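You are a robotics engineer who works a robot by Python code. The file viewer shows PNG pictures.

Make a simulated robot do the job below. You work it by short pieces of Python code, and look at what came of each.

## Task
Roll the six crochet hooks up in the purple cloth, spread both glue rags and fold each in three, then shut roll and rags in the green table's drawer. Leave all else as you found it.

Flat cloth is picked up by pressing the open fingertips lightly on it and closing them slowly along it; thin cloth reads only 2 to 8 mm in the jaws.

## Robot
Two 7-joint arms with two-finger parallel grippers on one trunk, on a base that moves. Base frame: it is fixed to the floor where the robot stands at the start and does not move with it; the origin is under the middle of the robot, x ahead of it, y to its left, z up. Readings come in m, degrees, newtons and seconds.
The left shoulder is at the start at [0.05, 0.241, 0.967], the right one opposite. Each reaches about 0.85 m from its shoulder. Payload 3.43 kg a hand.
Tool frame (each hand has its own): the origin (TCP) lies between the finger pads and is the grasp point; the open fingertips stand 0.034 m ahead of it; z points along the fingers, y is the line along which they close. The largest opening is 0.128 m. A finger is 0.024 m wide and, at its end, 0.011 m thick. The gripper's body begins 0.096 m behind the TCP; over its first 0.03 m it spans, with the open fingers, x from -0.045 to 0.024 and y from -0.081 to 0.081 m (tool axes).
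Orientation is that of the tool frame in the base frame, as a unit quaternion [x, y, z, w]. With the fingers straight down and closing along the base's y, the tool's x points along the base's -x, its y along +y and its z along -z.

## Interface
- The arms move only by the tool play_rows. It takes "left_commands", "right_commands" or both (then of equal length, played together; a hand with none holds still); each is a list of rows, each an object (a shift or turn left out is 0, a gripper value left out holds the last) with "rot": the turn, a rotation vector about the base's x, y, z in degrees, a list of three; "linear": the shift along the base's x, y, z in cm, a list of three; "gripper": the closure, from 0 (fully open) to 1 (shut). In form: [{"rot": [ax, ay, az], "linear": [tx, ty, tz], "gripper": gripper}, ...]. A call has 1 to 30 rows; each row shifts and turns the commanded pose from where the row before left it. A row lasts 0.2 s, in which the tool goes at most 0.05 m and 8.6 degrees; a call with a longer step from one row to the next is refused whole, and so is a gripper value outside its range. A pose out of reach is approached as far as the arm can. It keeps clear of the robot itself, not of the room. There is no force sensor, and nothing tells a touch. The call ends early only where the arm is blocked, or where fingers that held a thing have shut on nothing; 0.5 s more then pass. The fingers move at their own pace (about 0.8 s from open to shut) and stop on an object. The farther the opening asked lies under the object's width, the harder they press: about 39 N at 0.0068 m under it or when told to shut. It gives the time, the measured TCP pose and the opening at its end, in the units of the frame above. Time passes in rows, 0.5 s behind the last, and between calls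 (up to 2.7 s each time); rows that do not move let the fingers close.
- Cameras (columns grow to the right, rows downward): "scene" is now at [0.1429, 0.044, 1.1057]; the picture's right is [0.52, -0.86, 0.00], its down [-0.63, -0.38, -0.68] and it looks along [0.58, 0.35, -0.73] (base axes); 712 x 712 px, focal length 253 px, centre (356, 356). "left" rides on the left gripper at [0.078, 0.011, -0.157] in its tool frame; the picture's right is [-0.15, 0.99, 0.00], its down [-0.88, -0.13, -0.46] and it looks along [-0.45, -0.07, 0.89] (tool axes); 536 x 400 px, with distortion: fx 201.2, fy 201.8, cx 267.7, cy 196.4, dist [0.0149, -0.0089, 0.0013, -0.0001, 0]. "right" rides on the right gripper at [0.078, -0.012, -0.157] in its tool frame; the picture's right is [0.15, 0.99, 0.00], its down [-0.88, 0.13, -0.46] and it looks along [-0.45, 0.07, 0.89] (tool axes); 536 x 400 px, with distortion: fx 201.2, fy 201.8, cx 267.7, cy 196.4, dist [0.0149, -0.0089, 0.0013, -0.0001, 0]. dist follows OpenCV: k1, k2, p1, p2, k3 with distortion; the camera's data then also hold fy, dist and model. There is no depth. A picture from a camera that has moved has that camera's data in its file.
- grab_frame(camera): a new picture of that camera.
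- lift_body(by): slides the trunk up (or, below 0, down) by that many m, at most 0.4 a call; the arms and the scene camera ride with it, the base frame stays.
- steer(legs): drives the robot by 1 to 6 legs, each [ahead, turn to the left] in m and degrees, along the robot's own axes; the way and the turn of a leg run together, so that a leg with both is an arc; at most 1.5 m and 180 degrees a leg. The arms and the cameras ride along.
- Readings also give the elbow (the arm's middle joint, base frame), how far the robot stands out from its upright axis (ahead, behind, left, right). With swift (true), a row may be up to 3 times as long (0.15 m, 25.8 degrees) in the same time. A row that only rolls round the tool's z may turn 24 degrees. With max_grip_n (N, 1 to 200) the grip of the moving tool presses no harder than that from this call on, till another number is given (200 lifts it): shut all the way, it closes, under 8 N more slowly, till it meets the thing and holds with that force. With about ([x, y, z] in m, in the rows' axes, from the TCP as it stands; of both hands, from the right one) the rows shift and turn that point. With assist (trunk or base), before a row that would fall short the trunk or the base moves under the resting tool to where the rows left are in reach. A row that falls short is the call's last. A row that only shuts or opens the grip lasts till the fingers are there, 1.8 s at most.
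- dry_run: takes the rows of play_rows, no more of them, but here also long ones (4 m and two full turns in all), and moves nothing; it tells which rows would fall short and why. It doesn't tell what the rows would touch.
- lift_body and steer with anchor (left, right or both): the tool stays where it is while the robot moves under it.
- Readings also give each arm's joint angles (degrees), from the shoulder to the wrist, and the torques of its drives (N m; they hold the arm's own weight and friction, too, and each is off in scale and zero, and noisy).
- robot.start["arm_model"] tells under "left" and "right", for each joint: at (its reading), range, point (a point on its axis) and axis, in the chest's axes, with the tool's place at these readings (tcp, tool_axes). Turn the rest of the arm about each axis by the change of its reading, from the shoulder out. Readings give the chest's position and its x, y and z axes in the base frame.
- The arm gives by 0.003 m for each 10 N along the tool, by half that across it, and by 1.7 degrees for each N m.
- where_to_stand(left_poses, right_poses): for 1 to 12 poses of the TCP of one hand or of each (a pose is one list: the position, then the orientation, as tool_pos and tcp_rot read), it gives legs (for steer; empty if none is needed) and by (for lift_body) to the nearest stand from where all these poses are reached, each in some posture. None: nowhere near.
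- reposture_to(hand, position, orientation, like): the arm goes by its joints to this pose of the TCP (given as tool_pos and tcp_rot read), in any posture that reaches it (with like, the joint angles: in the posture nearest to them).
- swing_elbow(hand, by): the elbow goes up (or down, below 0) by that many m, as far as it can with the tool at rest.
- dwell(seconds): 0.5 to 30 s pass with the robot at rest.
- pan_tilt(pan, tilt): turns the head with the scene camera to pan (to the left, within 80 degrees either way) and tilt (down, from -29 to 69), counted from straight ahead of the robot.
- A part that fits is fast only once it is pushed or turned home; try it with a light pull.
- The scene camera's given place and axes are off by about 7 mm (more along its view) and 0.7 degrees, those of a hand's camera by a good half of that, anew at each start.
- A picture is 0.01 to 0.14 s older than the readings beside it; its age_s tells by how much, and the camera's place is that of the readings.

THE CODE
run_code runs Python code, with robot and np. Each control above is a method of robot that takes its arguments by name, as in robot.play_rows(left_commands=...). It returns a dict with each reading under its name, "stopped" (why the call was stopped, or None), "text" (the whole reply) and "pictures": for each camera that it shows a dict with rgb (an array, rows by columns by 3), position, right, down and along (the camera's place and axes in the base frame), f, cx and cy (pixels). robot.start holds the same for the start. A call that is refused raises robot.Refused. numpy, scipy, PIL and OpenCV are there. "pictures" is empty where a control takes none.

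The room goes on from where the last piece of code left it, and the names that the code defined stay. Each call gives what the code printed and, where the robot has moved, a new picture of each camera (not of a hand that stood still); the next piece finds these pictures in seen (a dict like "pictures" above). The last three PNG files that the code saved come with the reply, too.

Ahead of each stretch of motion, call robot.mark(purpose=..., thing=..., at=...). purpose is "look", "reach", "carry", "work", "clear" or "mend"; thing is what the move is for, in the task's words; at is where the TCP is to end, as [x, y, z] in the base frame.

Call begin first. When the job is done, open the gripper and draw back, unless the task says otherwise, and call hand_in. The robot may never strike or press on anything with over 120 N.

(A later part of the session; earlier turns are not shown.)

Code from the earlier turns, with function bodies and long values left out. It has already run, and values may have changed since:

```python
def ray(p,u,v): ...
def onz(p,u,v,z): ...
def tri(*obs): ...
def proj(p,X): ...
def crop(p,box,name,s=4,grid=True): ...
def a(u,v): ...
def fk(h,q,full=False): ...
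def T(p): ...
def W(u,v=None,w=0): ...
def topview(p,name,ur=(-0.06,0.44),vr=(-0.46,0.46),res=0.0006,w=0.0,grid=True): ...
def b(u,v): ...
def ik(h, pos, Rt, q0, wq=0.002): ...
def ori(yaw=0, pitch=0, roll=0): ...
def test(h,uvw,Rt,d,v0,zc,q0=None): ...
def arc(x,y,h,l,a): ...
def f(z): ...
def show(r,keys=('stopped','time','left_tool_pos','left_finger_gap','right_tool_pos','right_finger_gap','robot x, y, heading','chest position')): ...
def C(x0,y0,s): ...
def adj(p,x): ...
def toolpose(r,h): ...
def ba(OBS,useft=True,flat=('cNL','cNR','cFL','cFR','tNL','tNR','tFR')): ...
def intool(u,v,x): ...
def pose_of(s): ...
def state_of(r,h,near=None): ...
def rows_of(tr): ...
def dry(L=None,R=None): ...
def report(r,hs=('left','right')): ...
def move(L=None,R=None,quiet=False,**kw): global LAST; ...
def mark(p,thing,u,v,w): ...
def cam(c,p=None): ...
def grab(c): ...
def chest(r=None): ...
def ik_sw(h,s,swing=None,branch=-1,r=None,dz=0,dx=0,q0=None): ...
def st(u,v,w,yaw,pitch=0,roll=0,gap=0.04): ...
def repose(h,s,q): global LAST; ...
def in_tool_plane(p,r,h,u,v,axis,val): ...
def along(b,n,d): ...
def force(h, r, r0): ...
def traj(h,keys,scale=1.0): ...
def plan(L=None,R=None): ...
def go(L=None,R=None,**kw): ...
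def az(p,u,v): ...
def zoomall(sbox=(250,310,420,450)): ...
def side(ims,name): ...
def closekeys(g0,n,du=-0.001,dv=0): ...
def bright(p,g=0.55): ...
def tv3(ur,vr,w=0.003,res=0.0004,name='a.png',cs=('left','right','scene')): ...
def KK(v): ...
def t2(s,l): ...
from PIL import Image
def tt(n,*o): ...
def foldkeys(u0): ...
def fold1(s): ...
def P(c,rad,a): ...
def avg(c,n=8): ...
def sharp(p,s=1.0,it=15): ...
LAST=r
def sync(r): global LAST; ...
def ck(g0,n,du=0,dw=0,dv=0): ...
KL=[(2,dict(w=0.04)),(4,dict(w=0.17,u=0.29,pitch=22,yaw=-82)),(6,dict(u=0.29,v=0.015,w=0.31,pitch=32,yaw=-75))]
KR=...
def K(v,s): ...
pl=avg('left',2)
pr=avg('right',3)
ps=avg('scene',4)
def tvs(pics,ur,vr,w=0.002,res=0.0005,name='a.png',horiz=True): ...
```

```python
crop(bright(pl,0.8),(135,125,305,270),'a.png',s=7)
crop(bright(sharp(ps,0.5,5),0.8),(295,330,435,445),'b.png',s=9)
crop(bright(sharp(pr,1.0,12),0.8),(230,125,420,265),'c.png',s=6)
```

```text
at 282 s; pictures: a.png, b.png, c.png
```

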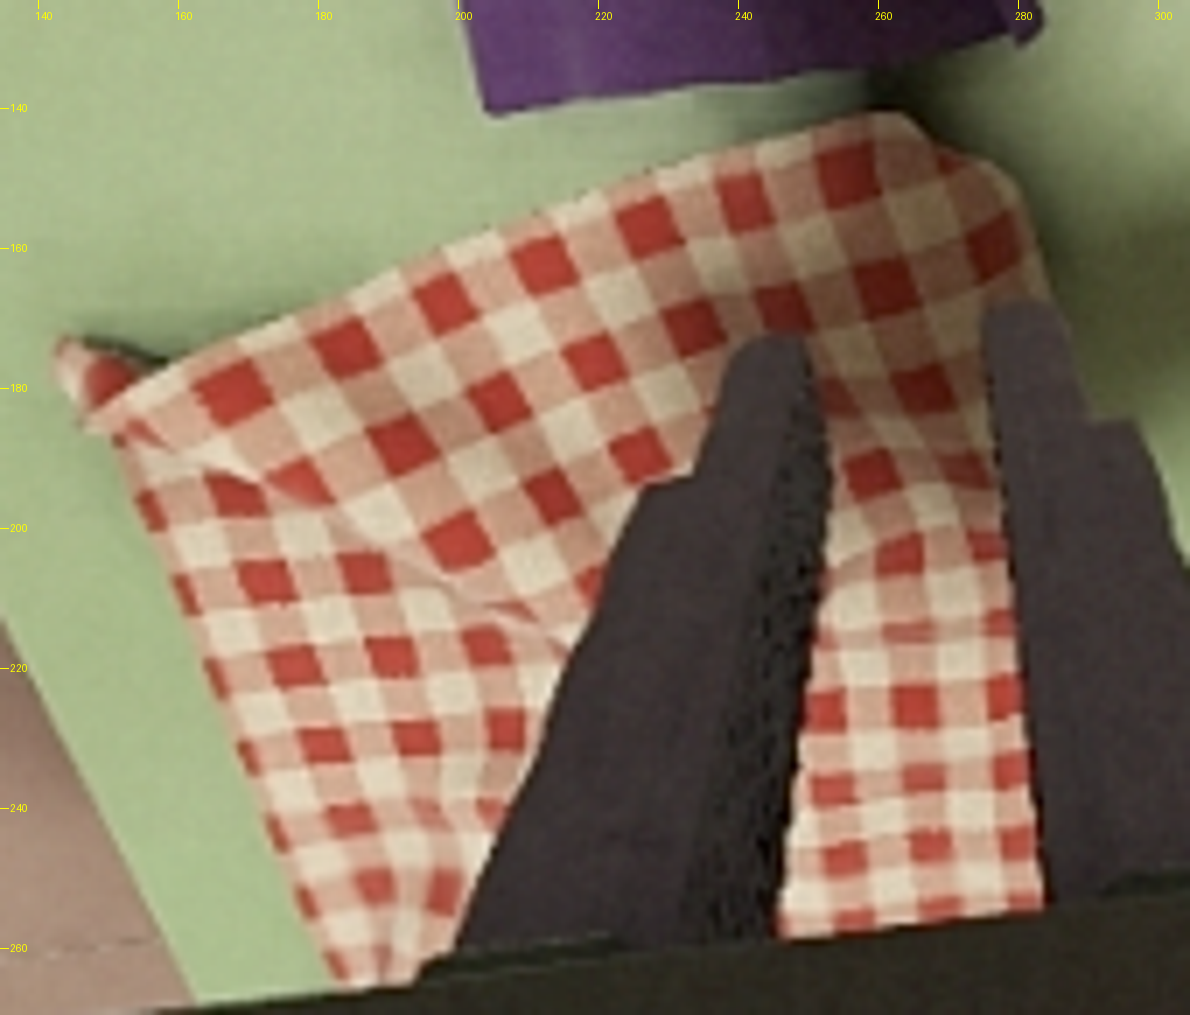

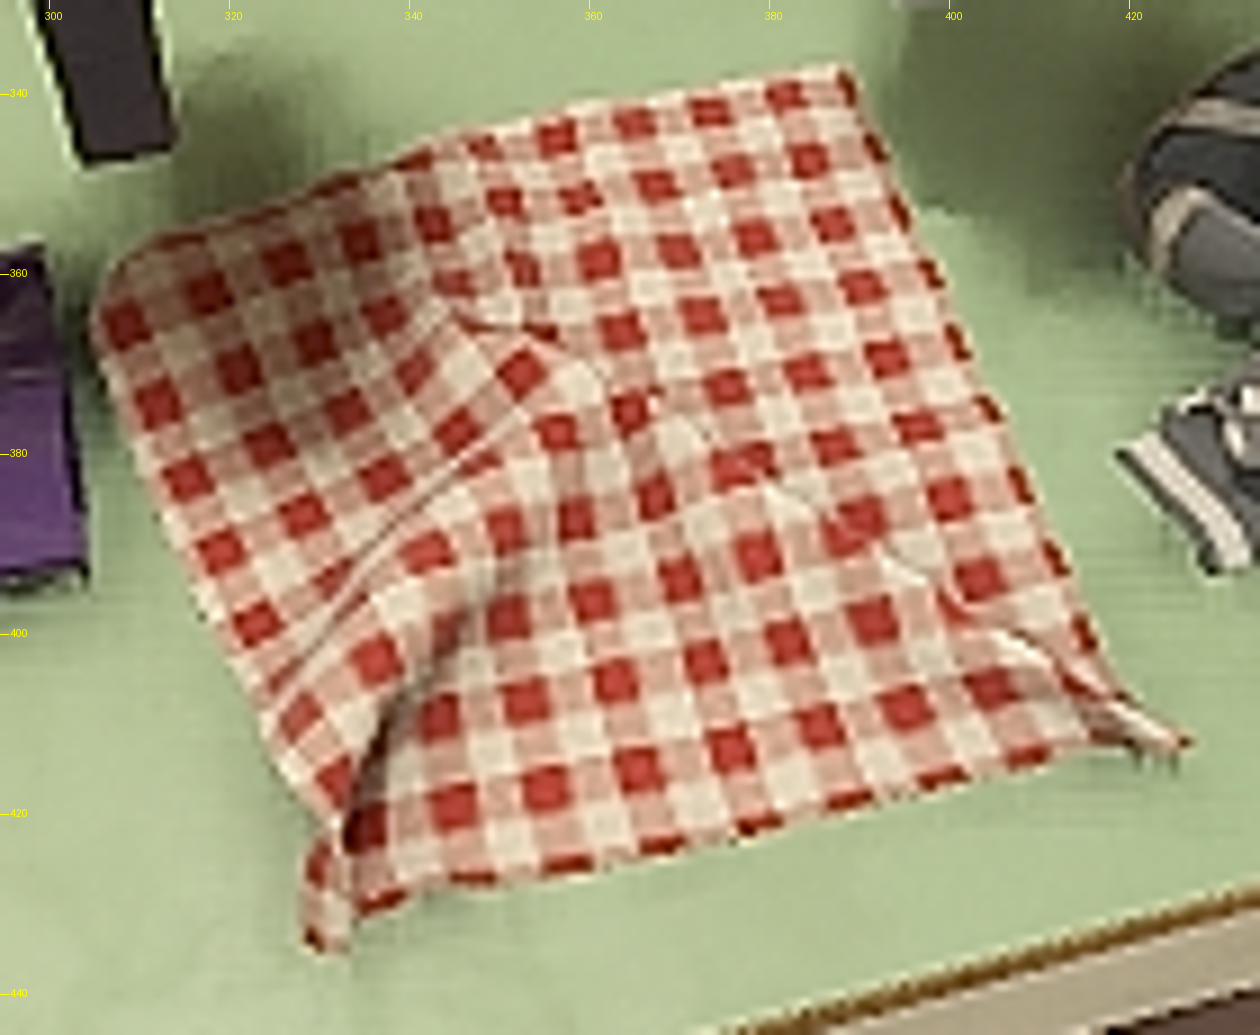

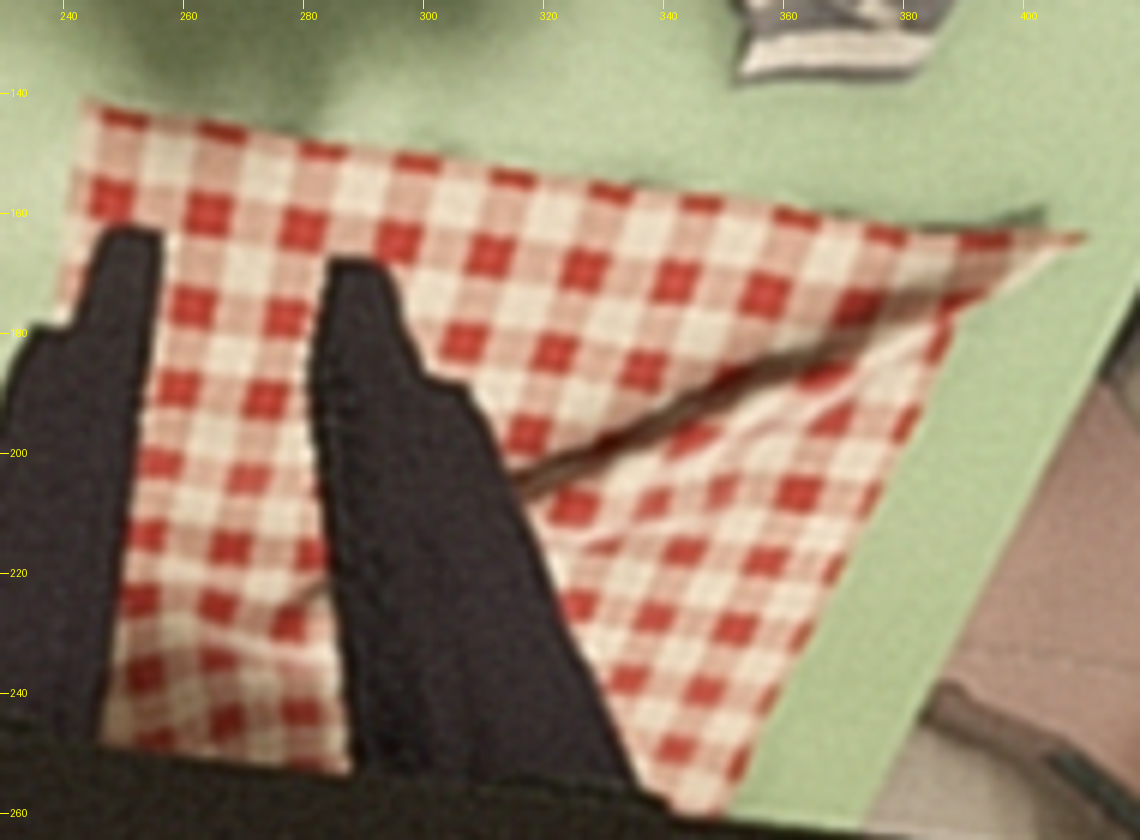

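```python
ca=C(135,125,7);cb=C(295,330,9);cc=C(230,125,6)
Lp=[(845,175),(742,200),(648,225),(545,265),(440,303),(345,347),(232,392)]
Sp=[(125,325),(160,403),(187,480),(222,552),(255,622),(285,678),(300,718)]
for a,b in zip(Lp,Sp): tt('left col',(pl,*ca(*a)),(ps,*cb(*b)))
tt('c2 far',(pl,*ca(995,248)),(ps,*cb(180,243)))
tt('c2 2',(pl,*ca(885,290)),(ps,*cb(210,293)))
tt('c3 2',(pl,*ca(922,388)),(ps,*cb(287,262)))
tt('NL tip',(pl,*ca(62,345)),(ps,*cb(310,943)))
tt('NR tip',(pr,*cc(1085,238)),(ps,*cb(1192,742)))
tt('FR',(pr,*cc(85,100)),(ps,*cb(845,65)))
```

```text
left col [0.229  0.0329 0.0188] [0.0, 0.0]
left col [0.207  0.0285 0.0107] [0.0005, 0.0005]
left col [0.1854 0.0253 0.0046] [0.0, 0.0]
left col [0.1619 0.0201 0.0044] [0.0, 0.0]
left col [0.1387 0.0158 0.0068] [0.0002, 0.0002]
left col [0.1187 0.0114 0.013 ] [0.0, 0.0]
left col [0.1005 0.0101 0.0281] [0.0001, 0.0001]
c2 far [0.256  0.0132 0.014 ] [0.0006, 0.0006]
c2 2 [0.2331 0.0087 0.0192] [0.0001, 0.0001]
c3 2 [ 0.2374 -0.0136  0.0195] [0.0003, 0.0003]
NL tip [0.055  0.0186 0.0044] [0.0004, 0.0004]
NR tip [ 0.042  -0.1978  0.0191] [0.0001, 0.0001]
FR [ 0.2763 -0.1936  0.0036] [0.0001, 0.0001]
at 282 s; pictures: none, as the robot has not moved
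```

```python
mark('work','red-checked glue rag',0.102,-0.007,-0.001)
KL=[(6,dict(u=0.104,v=-0.006,w=0.045,yaw=-68,gap=0.066)),(3,dict(u=0.102,v=-0.007,w=-0.0008)),(1,dict()),(6,dict(gap=0.098,du=0.001,dv=0.003)),(2,dict(dw=-0.0001))]
KR=[(6,dict(u=0.08,v=-0.168,w=0.045,yaw=45,gap=0.032)),(3,dict(u=0.077,v=-0.168,w=-0.0008)),(1,dict()),(6,dict(gap=0.052,du=-0.0005)),(2,dict(dw=-0.0001))]
r=go(L=KL,R=KR,max_grip_n=15)
pl=avg('left',2);pr=avg('right',3);ps=avg('scene',4)
crop(bright(pl,0.7),(130,100,430,270),'a.png',s=4)
crop(bright(sharp(pr,1.0,12),0.7),(130,100,430,270),'c.png',s=4)
crop(bright(sharp(ps,0.5,5),0.8),(285,325,445,455),'b.png',s=7)
```

```text
left tip [ 0.1033 -0.005   0.0016] ypr [-68.1  -0.   -0. ] gap 0.0975 | err mm [ 0.3 -1.   2.5] q [ 68  22 -92 104  67 -85  30] tq [14.79, -0.77, 6.47, 1.49, -0.1, -0.07, -0.1]
right tip [ 0.0772 -0.1678  0.0015] ypr [45.   0.1  0. ] gap 0.0507 | err mm [0.7 0.2 2.4] q [ 66  35 -89 108  67 -84  14] tq [11.55, 0.1, 3.22, 1.92, 0.11, 0.17, 0.11]
t 287.3 chest z 1.167 stopped None
at 287 s; pictures: scene, right, left, a.png, c.png, b.png
```

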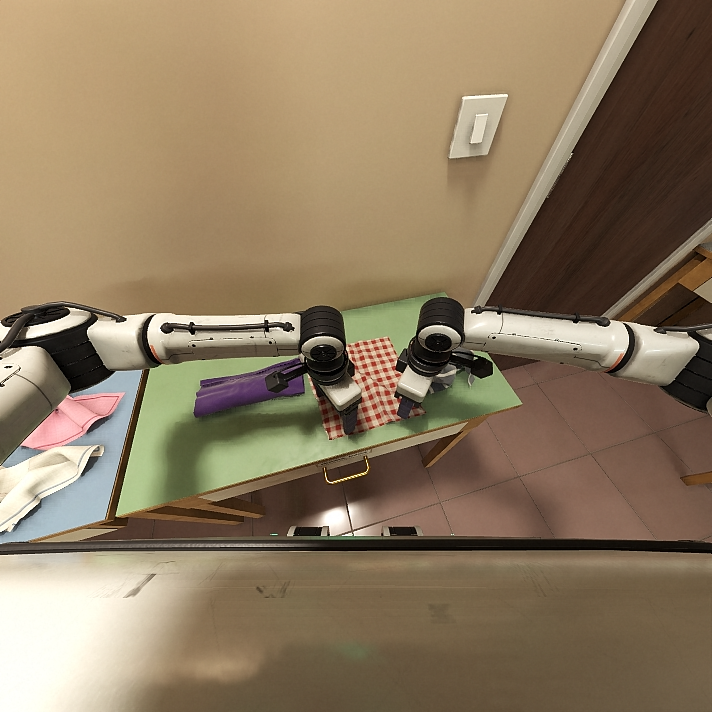

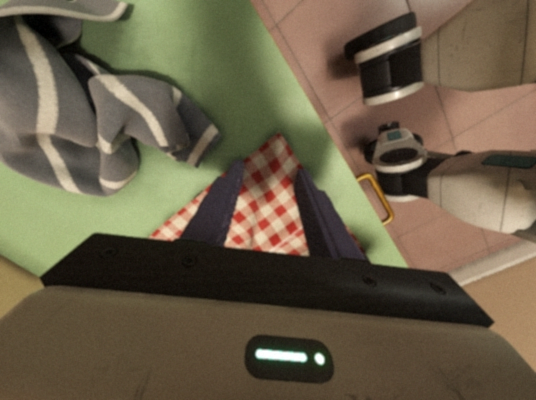

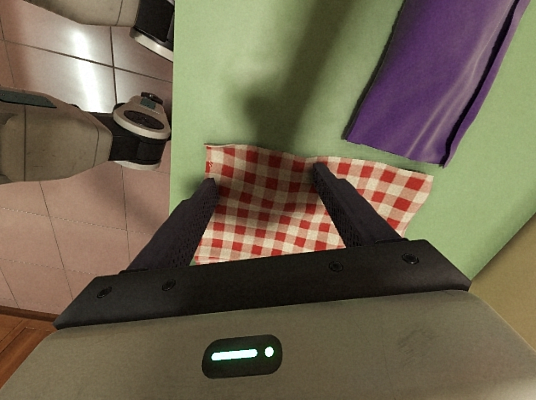

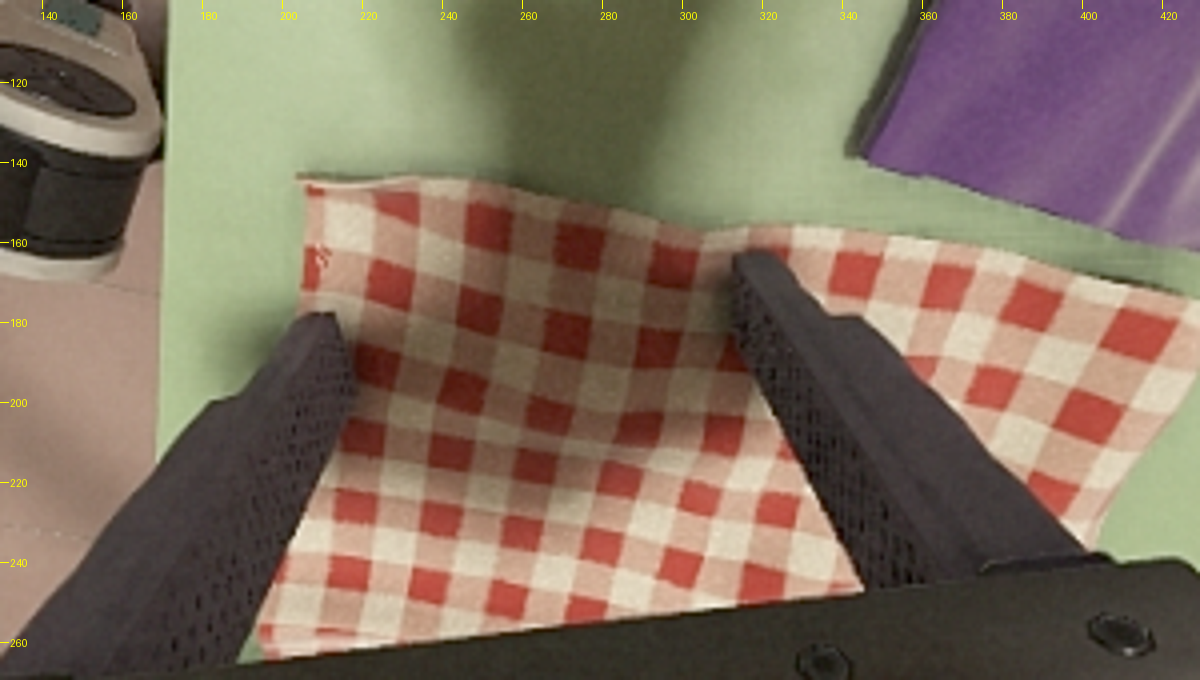

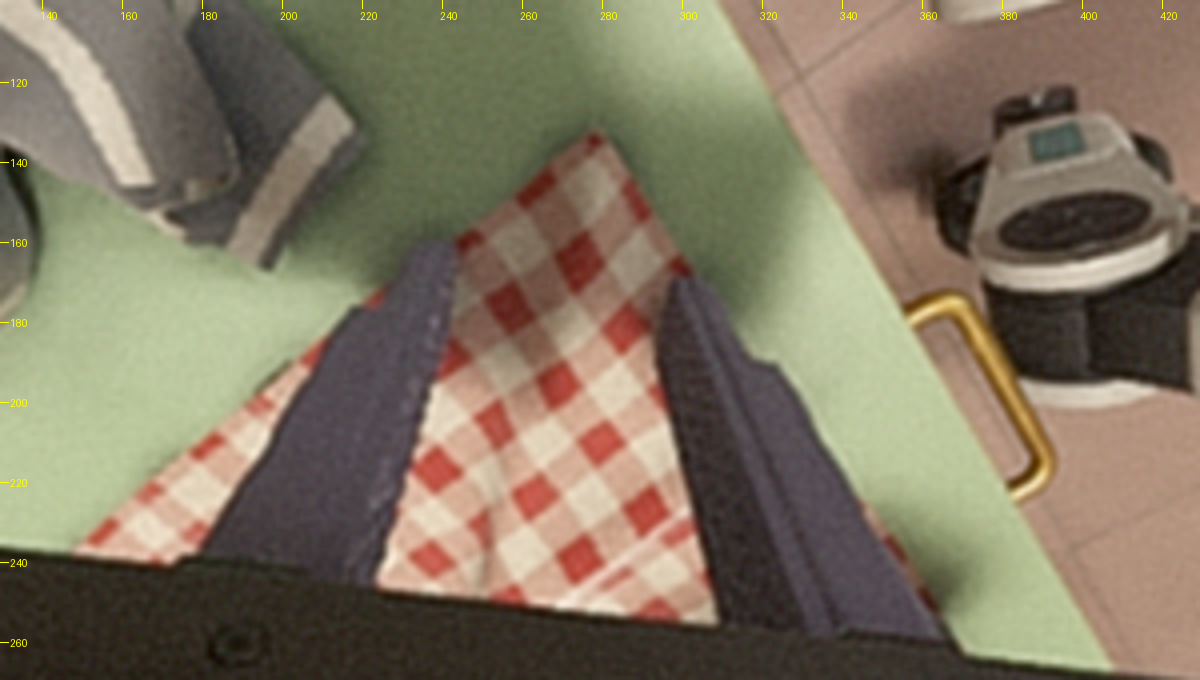

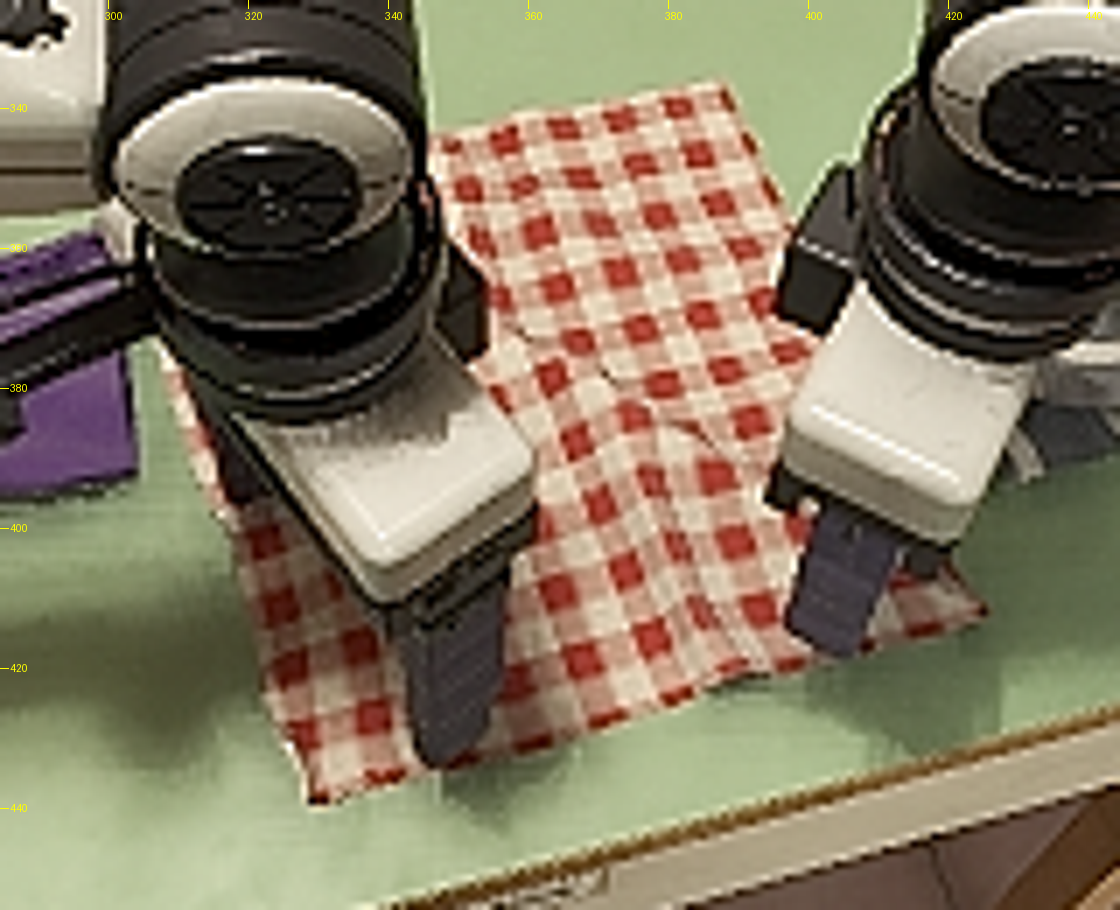

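```python
mark('work','red-checked glue rag',0.103,0.004,-0.001)
r=go(L=[(4,dict(dv=0.009,du=0.001,yaw=-70))],R=[(4,dict(dv=-0.008,du=-0.002))],max_grip_n=15)
mark('clear','red-checked glue rag',0.23,0.02,0.08)
def K(v,s): return [(2,dict(w=0.03)),(6,dict(u=0.235,v=v,w=0.09,yaw=90*s,gap=0.024))]
r=go(L=K(0.02,-1),R=K(-0.185,1),max_grip_n=15)
pl=avg('left',2);pr=avg('right',3);ps=avg('scene',4)
tvs([bright(pl,0.8),bright(sharp(pr,1.0,12),0.8)],(0.0,0.33),(-0.25,0.08))
topview(bright(sharp(ps,0.5,5),0.8),'b.png',ur=(0.0,0.33),vr=(-0.25,0.08),res=0.0004,w=0.002)
crop(bright(pl,0.7),(125,115,315,270),'c.png',s=6)
```

```text
left tip [0.104  0.0032 0.0017] ypr [-69.8   0.1  -0.5] gap 0.0975 | err mm [ 0.  -1.8  2.6] q [ 68  24 -92 106  67 -84  28] tq [14.81, 0.04, 6.06, 1.45, -0.27, -0.76, -0.13]
right tip [ 0.0754 -0.1737  0.0015] ypr [45.   0.2  0.3] gap 0.0510 | err mm [0.9 2.3 2.4] q [ 66  36 -89 109  67 -84  14] tq [11.54, 3.66, 3.17, 1.37, -0.38, -0.36, 0.02]
t 288.4 chest z 1.1669 stopped None
left tip [0.2355 0.0204 0.0907] ypr [-90.   -0.1   0.1] gap 0.0616 | err mm [0.5 0.4 0.7] q [ 80  26 -85  87  81 -90 -14] tq [20.74, -1.05, 8.95, 0.7, -0.17, -0.15, -0.05]
right tip [ 0.2346 -0.1858  0.0902] ypr [89.8 -0.1 -0.1] gap 0.0239 | err mm [-0.4 -0.8  0.2] q [ 80  18 -84  70  80 -90 -53] tq [19.49, -0.63, 4.89, 1.16, -0.02, 0.03, 0.05]
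t 291.1 chest z 1.1665 stopped None
at 293 s; pictures: scene, right, left, a.png, b.png, c.png
```

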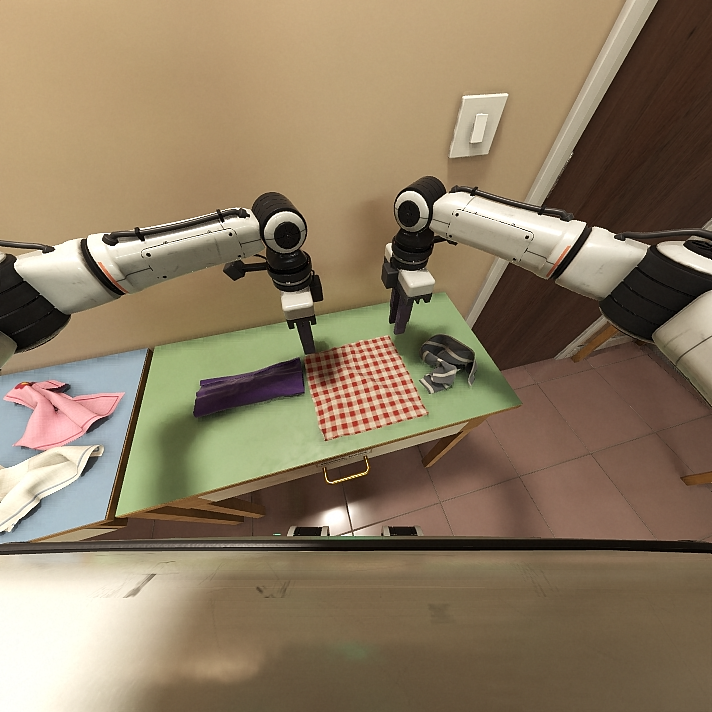

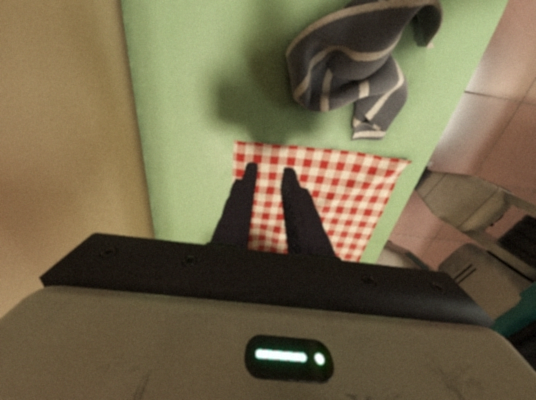

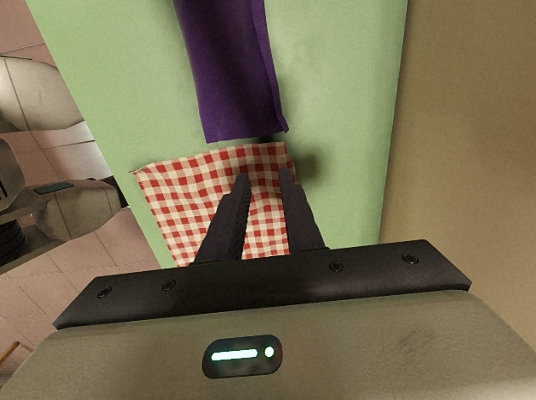

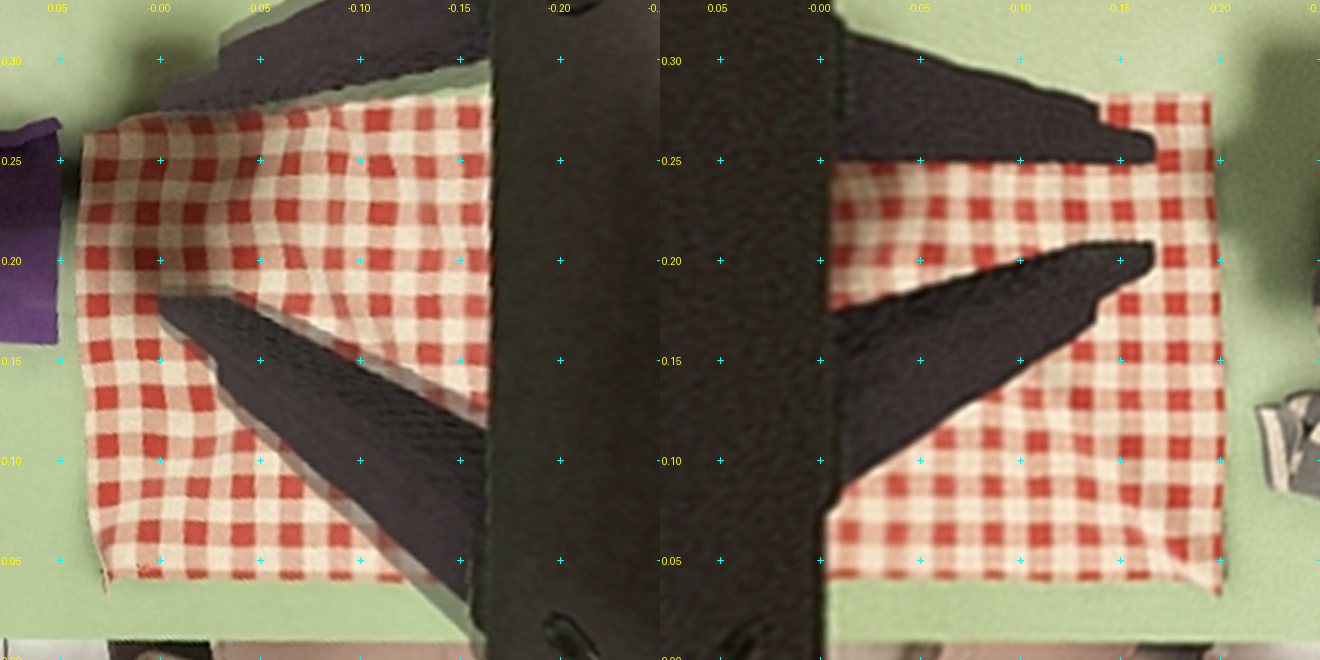

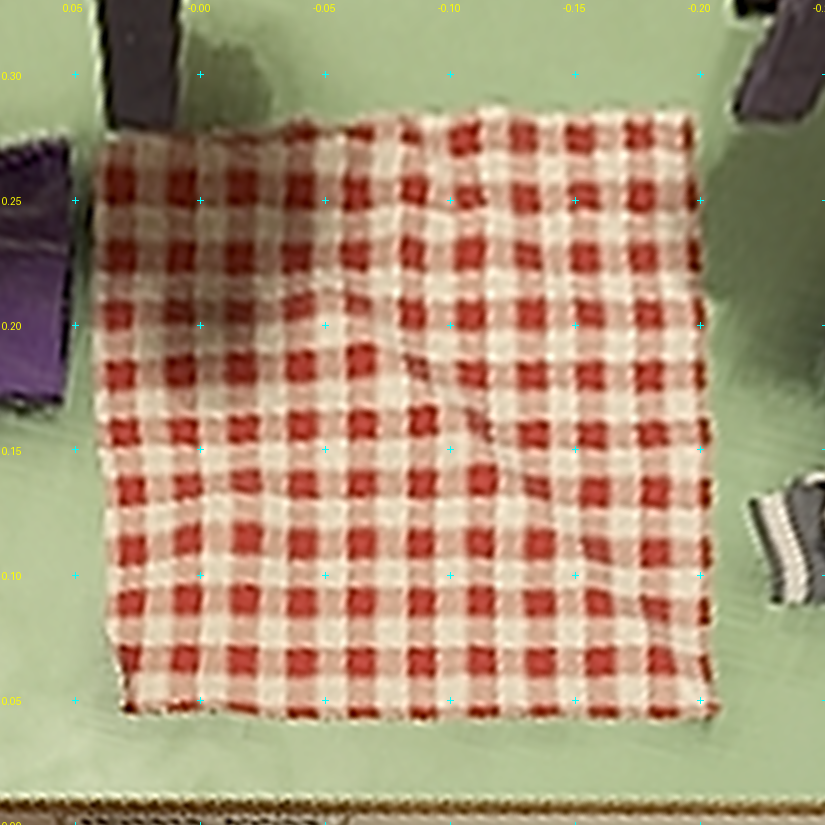

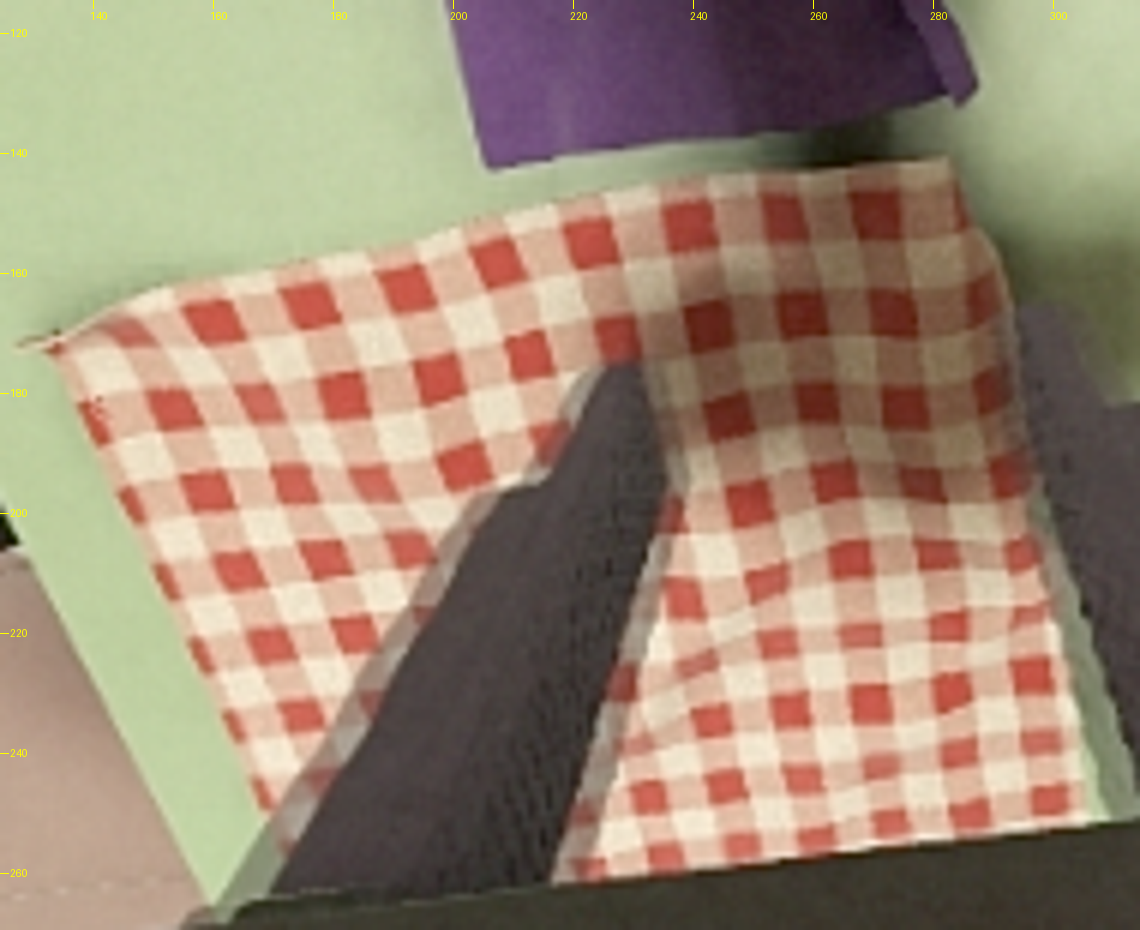

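```python
mark('reach','red-checked glue rag',0.264,0.003,-0.001)
r=go(L=[(3,dict(u=0.272,v=0.003,w=0.03,gap=0.024)),(3,dict(u=0.2725,w=-0.0006))]+ck(0.024,6,-0.0014),
     R=[(3,dict(u=0.273,v=-0.164,w=0.03,gap=0.022)),(3,dict(u=0.274,w=-0.0008))]+ck(0.022,6,-0.0014),max_grip_n=15)
pl=avg('left',2);pr=avg('right',3);ps=avg('scene',4)
crop(bright(pl,0.7),(130,100,400,270),'a.png',s=4)
crop(bright(sharp(pr,1.0,12),0.7),(160,100,430,270),'c.png',s=4)
crop(bright(sharp(ps,0.5,5),0.8),(285,315,445,455),'b.png',s=7)
```

```text
left tip [0.2642 0.0021 0.0018] ypr [-89.9   0.2  -0.1] gap 0.0018 | err mm [ 0.1 -0.9  2.4] q [ 73  18 -89  71  76 -80 -21] tq [19.17, -0.45, 5.97, 0.59, 0.05, -0.63, -0.1]
right tip [ 0.2662 -0.1634  0.0016] ypr [90.1  0.4  0.1] gap 0.0021 | err mm [0.6 0.6 2.4] q [ 74   7 -88  51  77 -79 -60] tq [16.22, -0.04, 2.75, 0.86, -0.19, -0.16, 0.12]
t 296.3 chest z 1.1657 stopped None
at 296 s; pictures: scene, right, left, a.png, c.png, b.png
```

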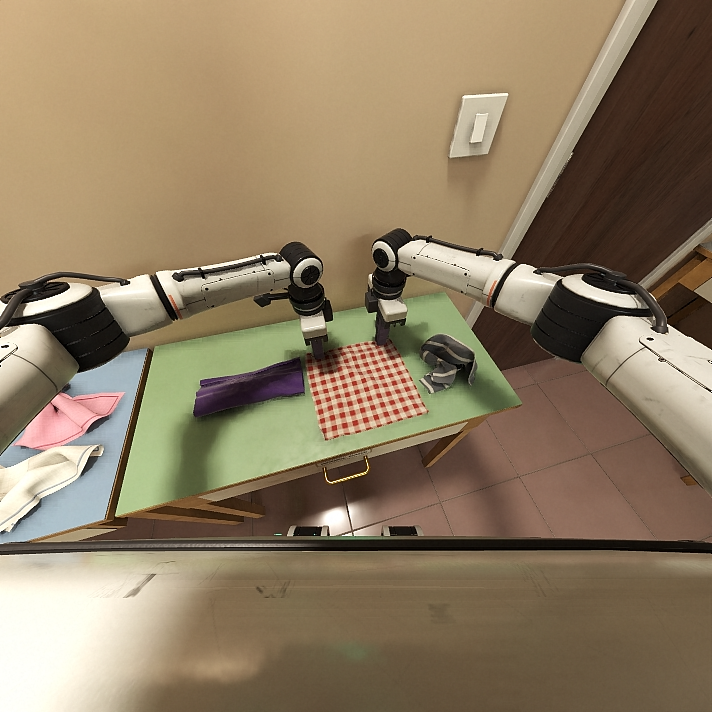

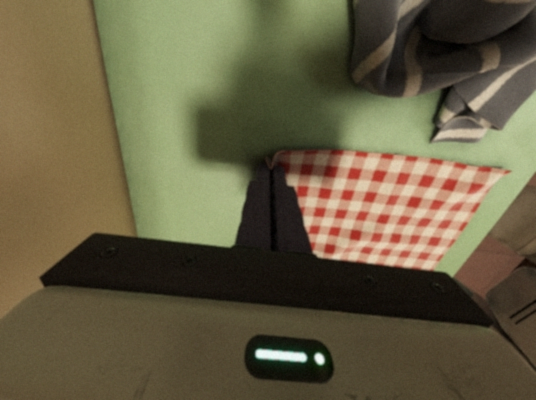

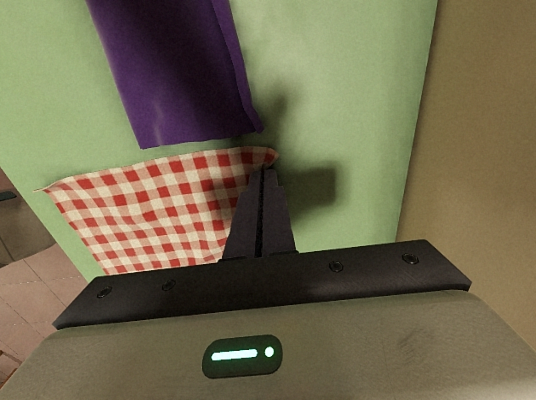

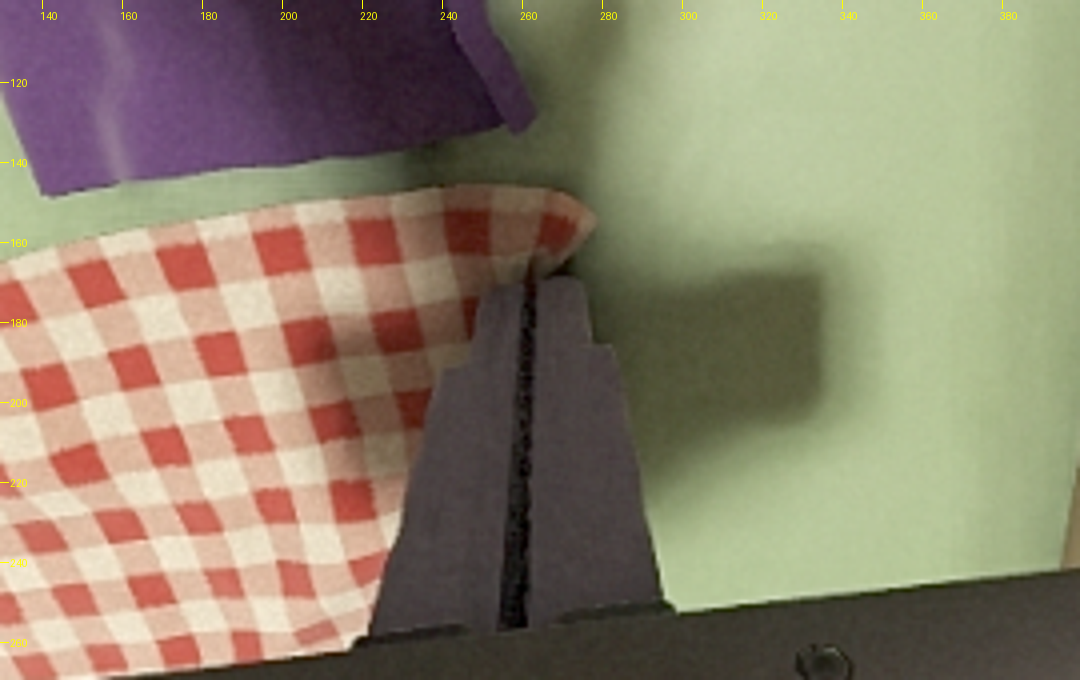

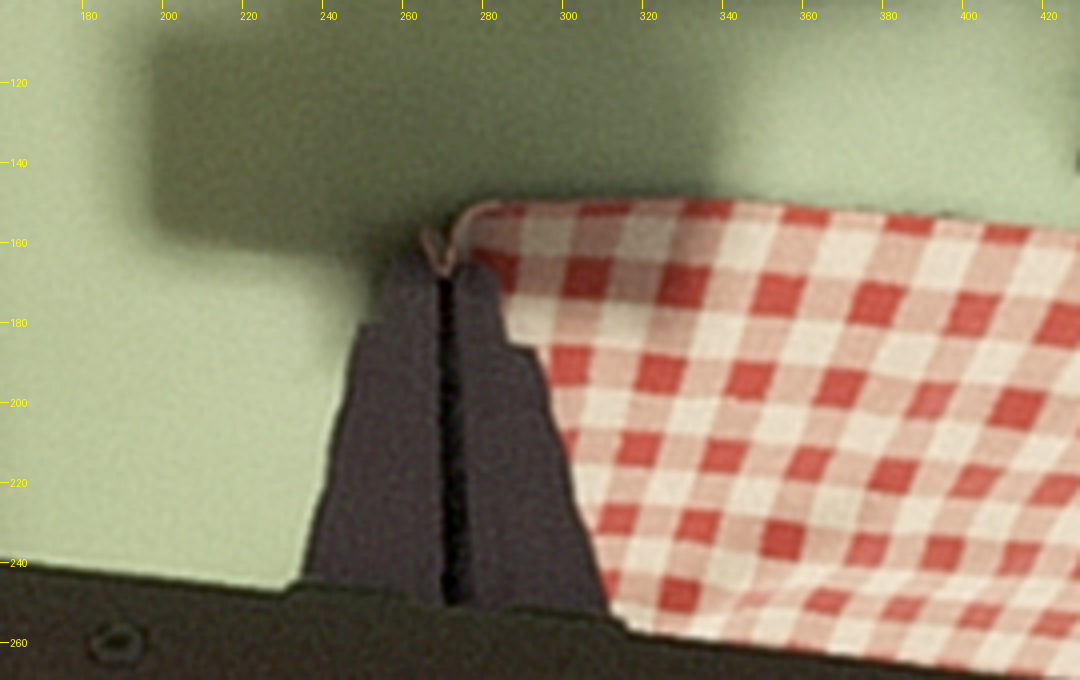

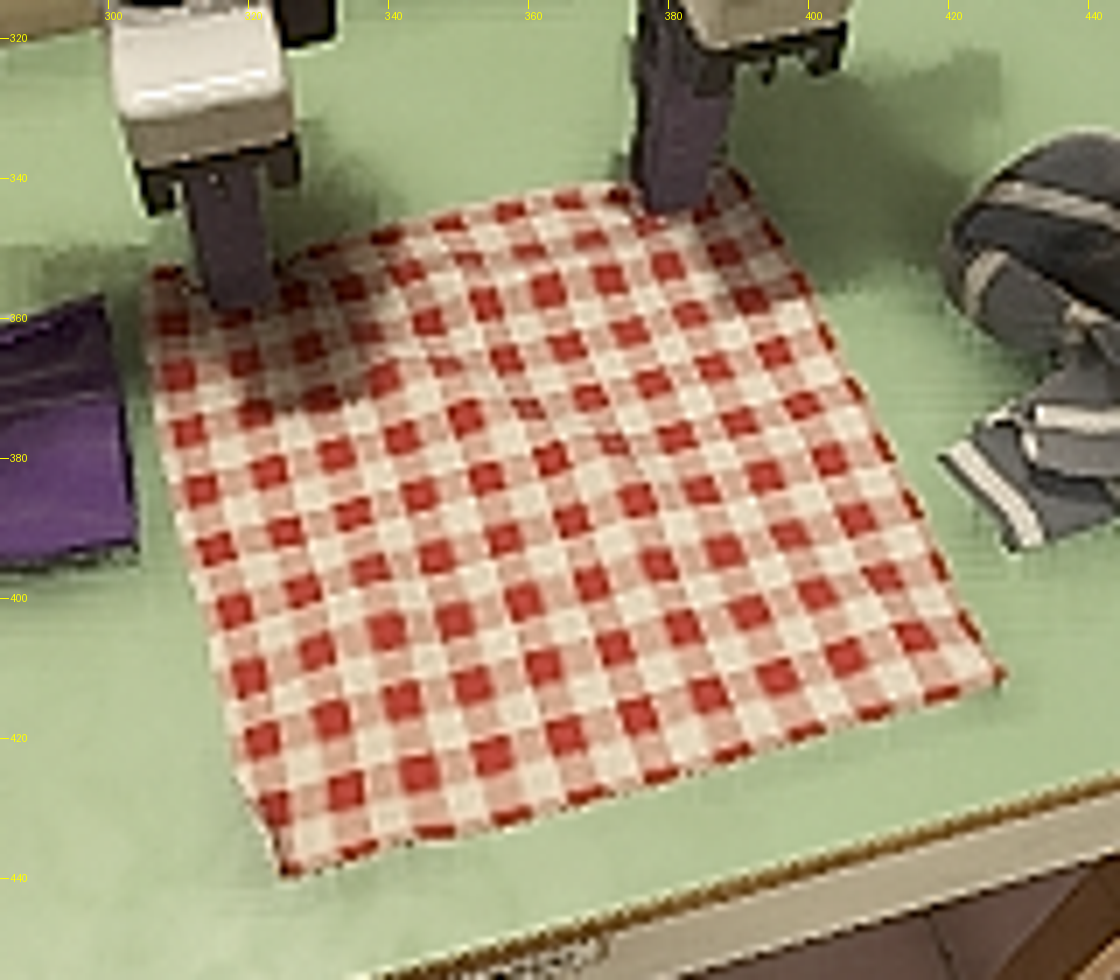

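```python
mark('work','red-checked glue rag',0.144,0.003,0.014)
def K(): return [(1,dict(dw=0.008)),(2,dict(u=0.251,w=0.033,pitch=7)),(3,dict(u=0.207,w=0.052,pitch=21)),(3,dict(u=0.162,w=0.036,pitch=36)),(3,dict(u=0.144,w=0.014,pitch=45))]
r=go(L=K(),R=K(),max_grip_n=15)
pl=avg('left',2);pr=avg('right',3);ps=avg('scene',4)
crop(bright(pl,0.7),(130,100,400,270),'a.png',s=4)
crop(bright(sharp(pr,1.0,12),0.7),(160,100,430,270),'c.png',s=4)
crop(bright(sharp(ps,0.5,5),0.8),(285,315,445,455),'b.png',s=7)
```

```text
left tip [0.1439 0.0033 0.0143] ypr [-89.9  44.9  -0.1] gap 0.0018 | err mm [-0.1  0.3  0.3] q [  68   11 -115  116   22 -105   39] tq [13.7, -1.36, 6.66, 3.16, -0.61, -0.84, -0.05]
right tip [ 0.1433 -0.1643  0.0135] ypr [90.  45.   0.1] gap 0.0021 | err mm [-0.7 -0.3 -0.5] q [  57   43 -102  125    3  -70   -2] tq [12.13, 2.61, 4.1, 3.21, -0.63, 0.0, 0.04]
t 299.2 chest z 1.1663 stopped None
at 299 s; pictures: scene, right, left, a.png, c.png, b.png
```

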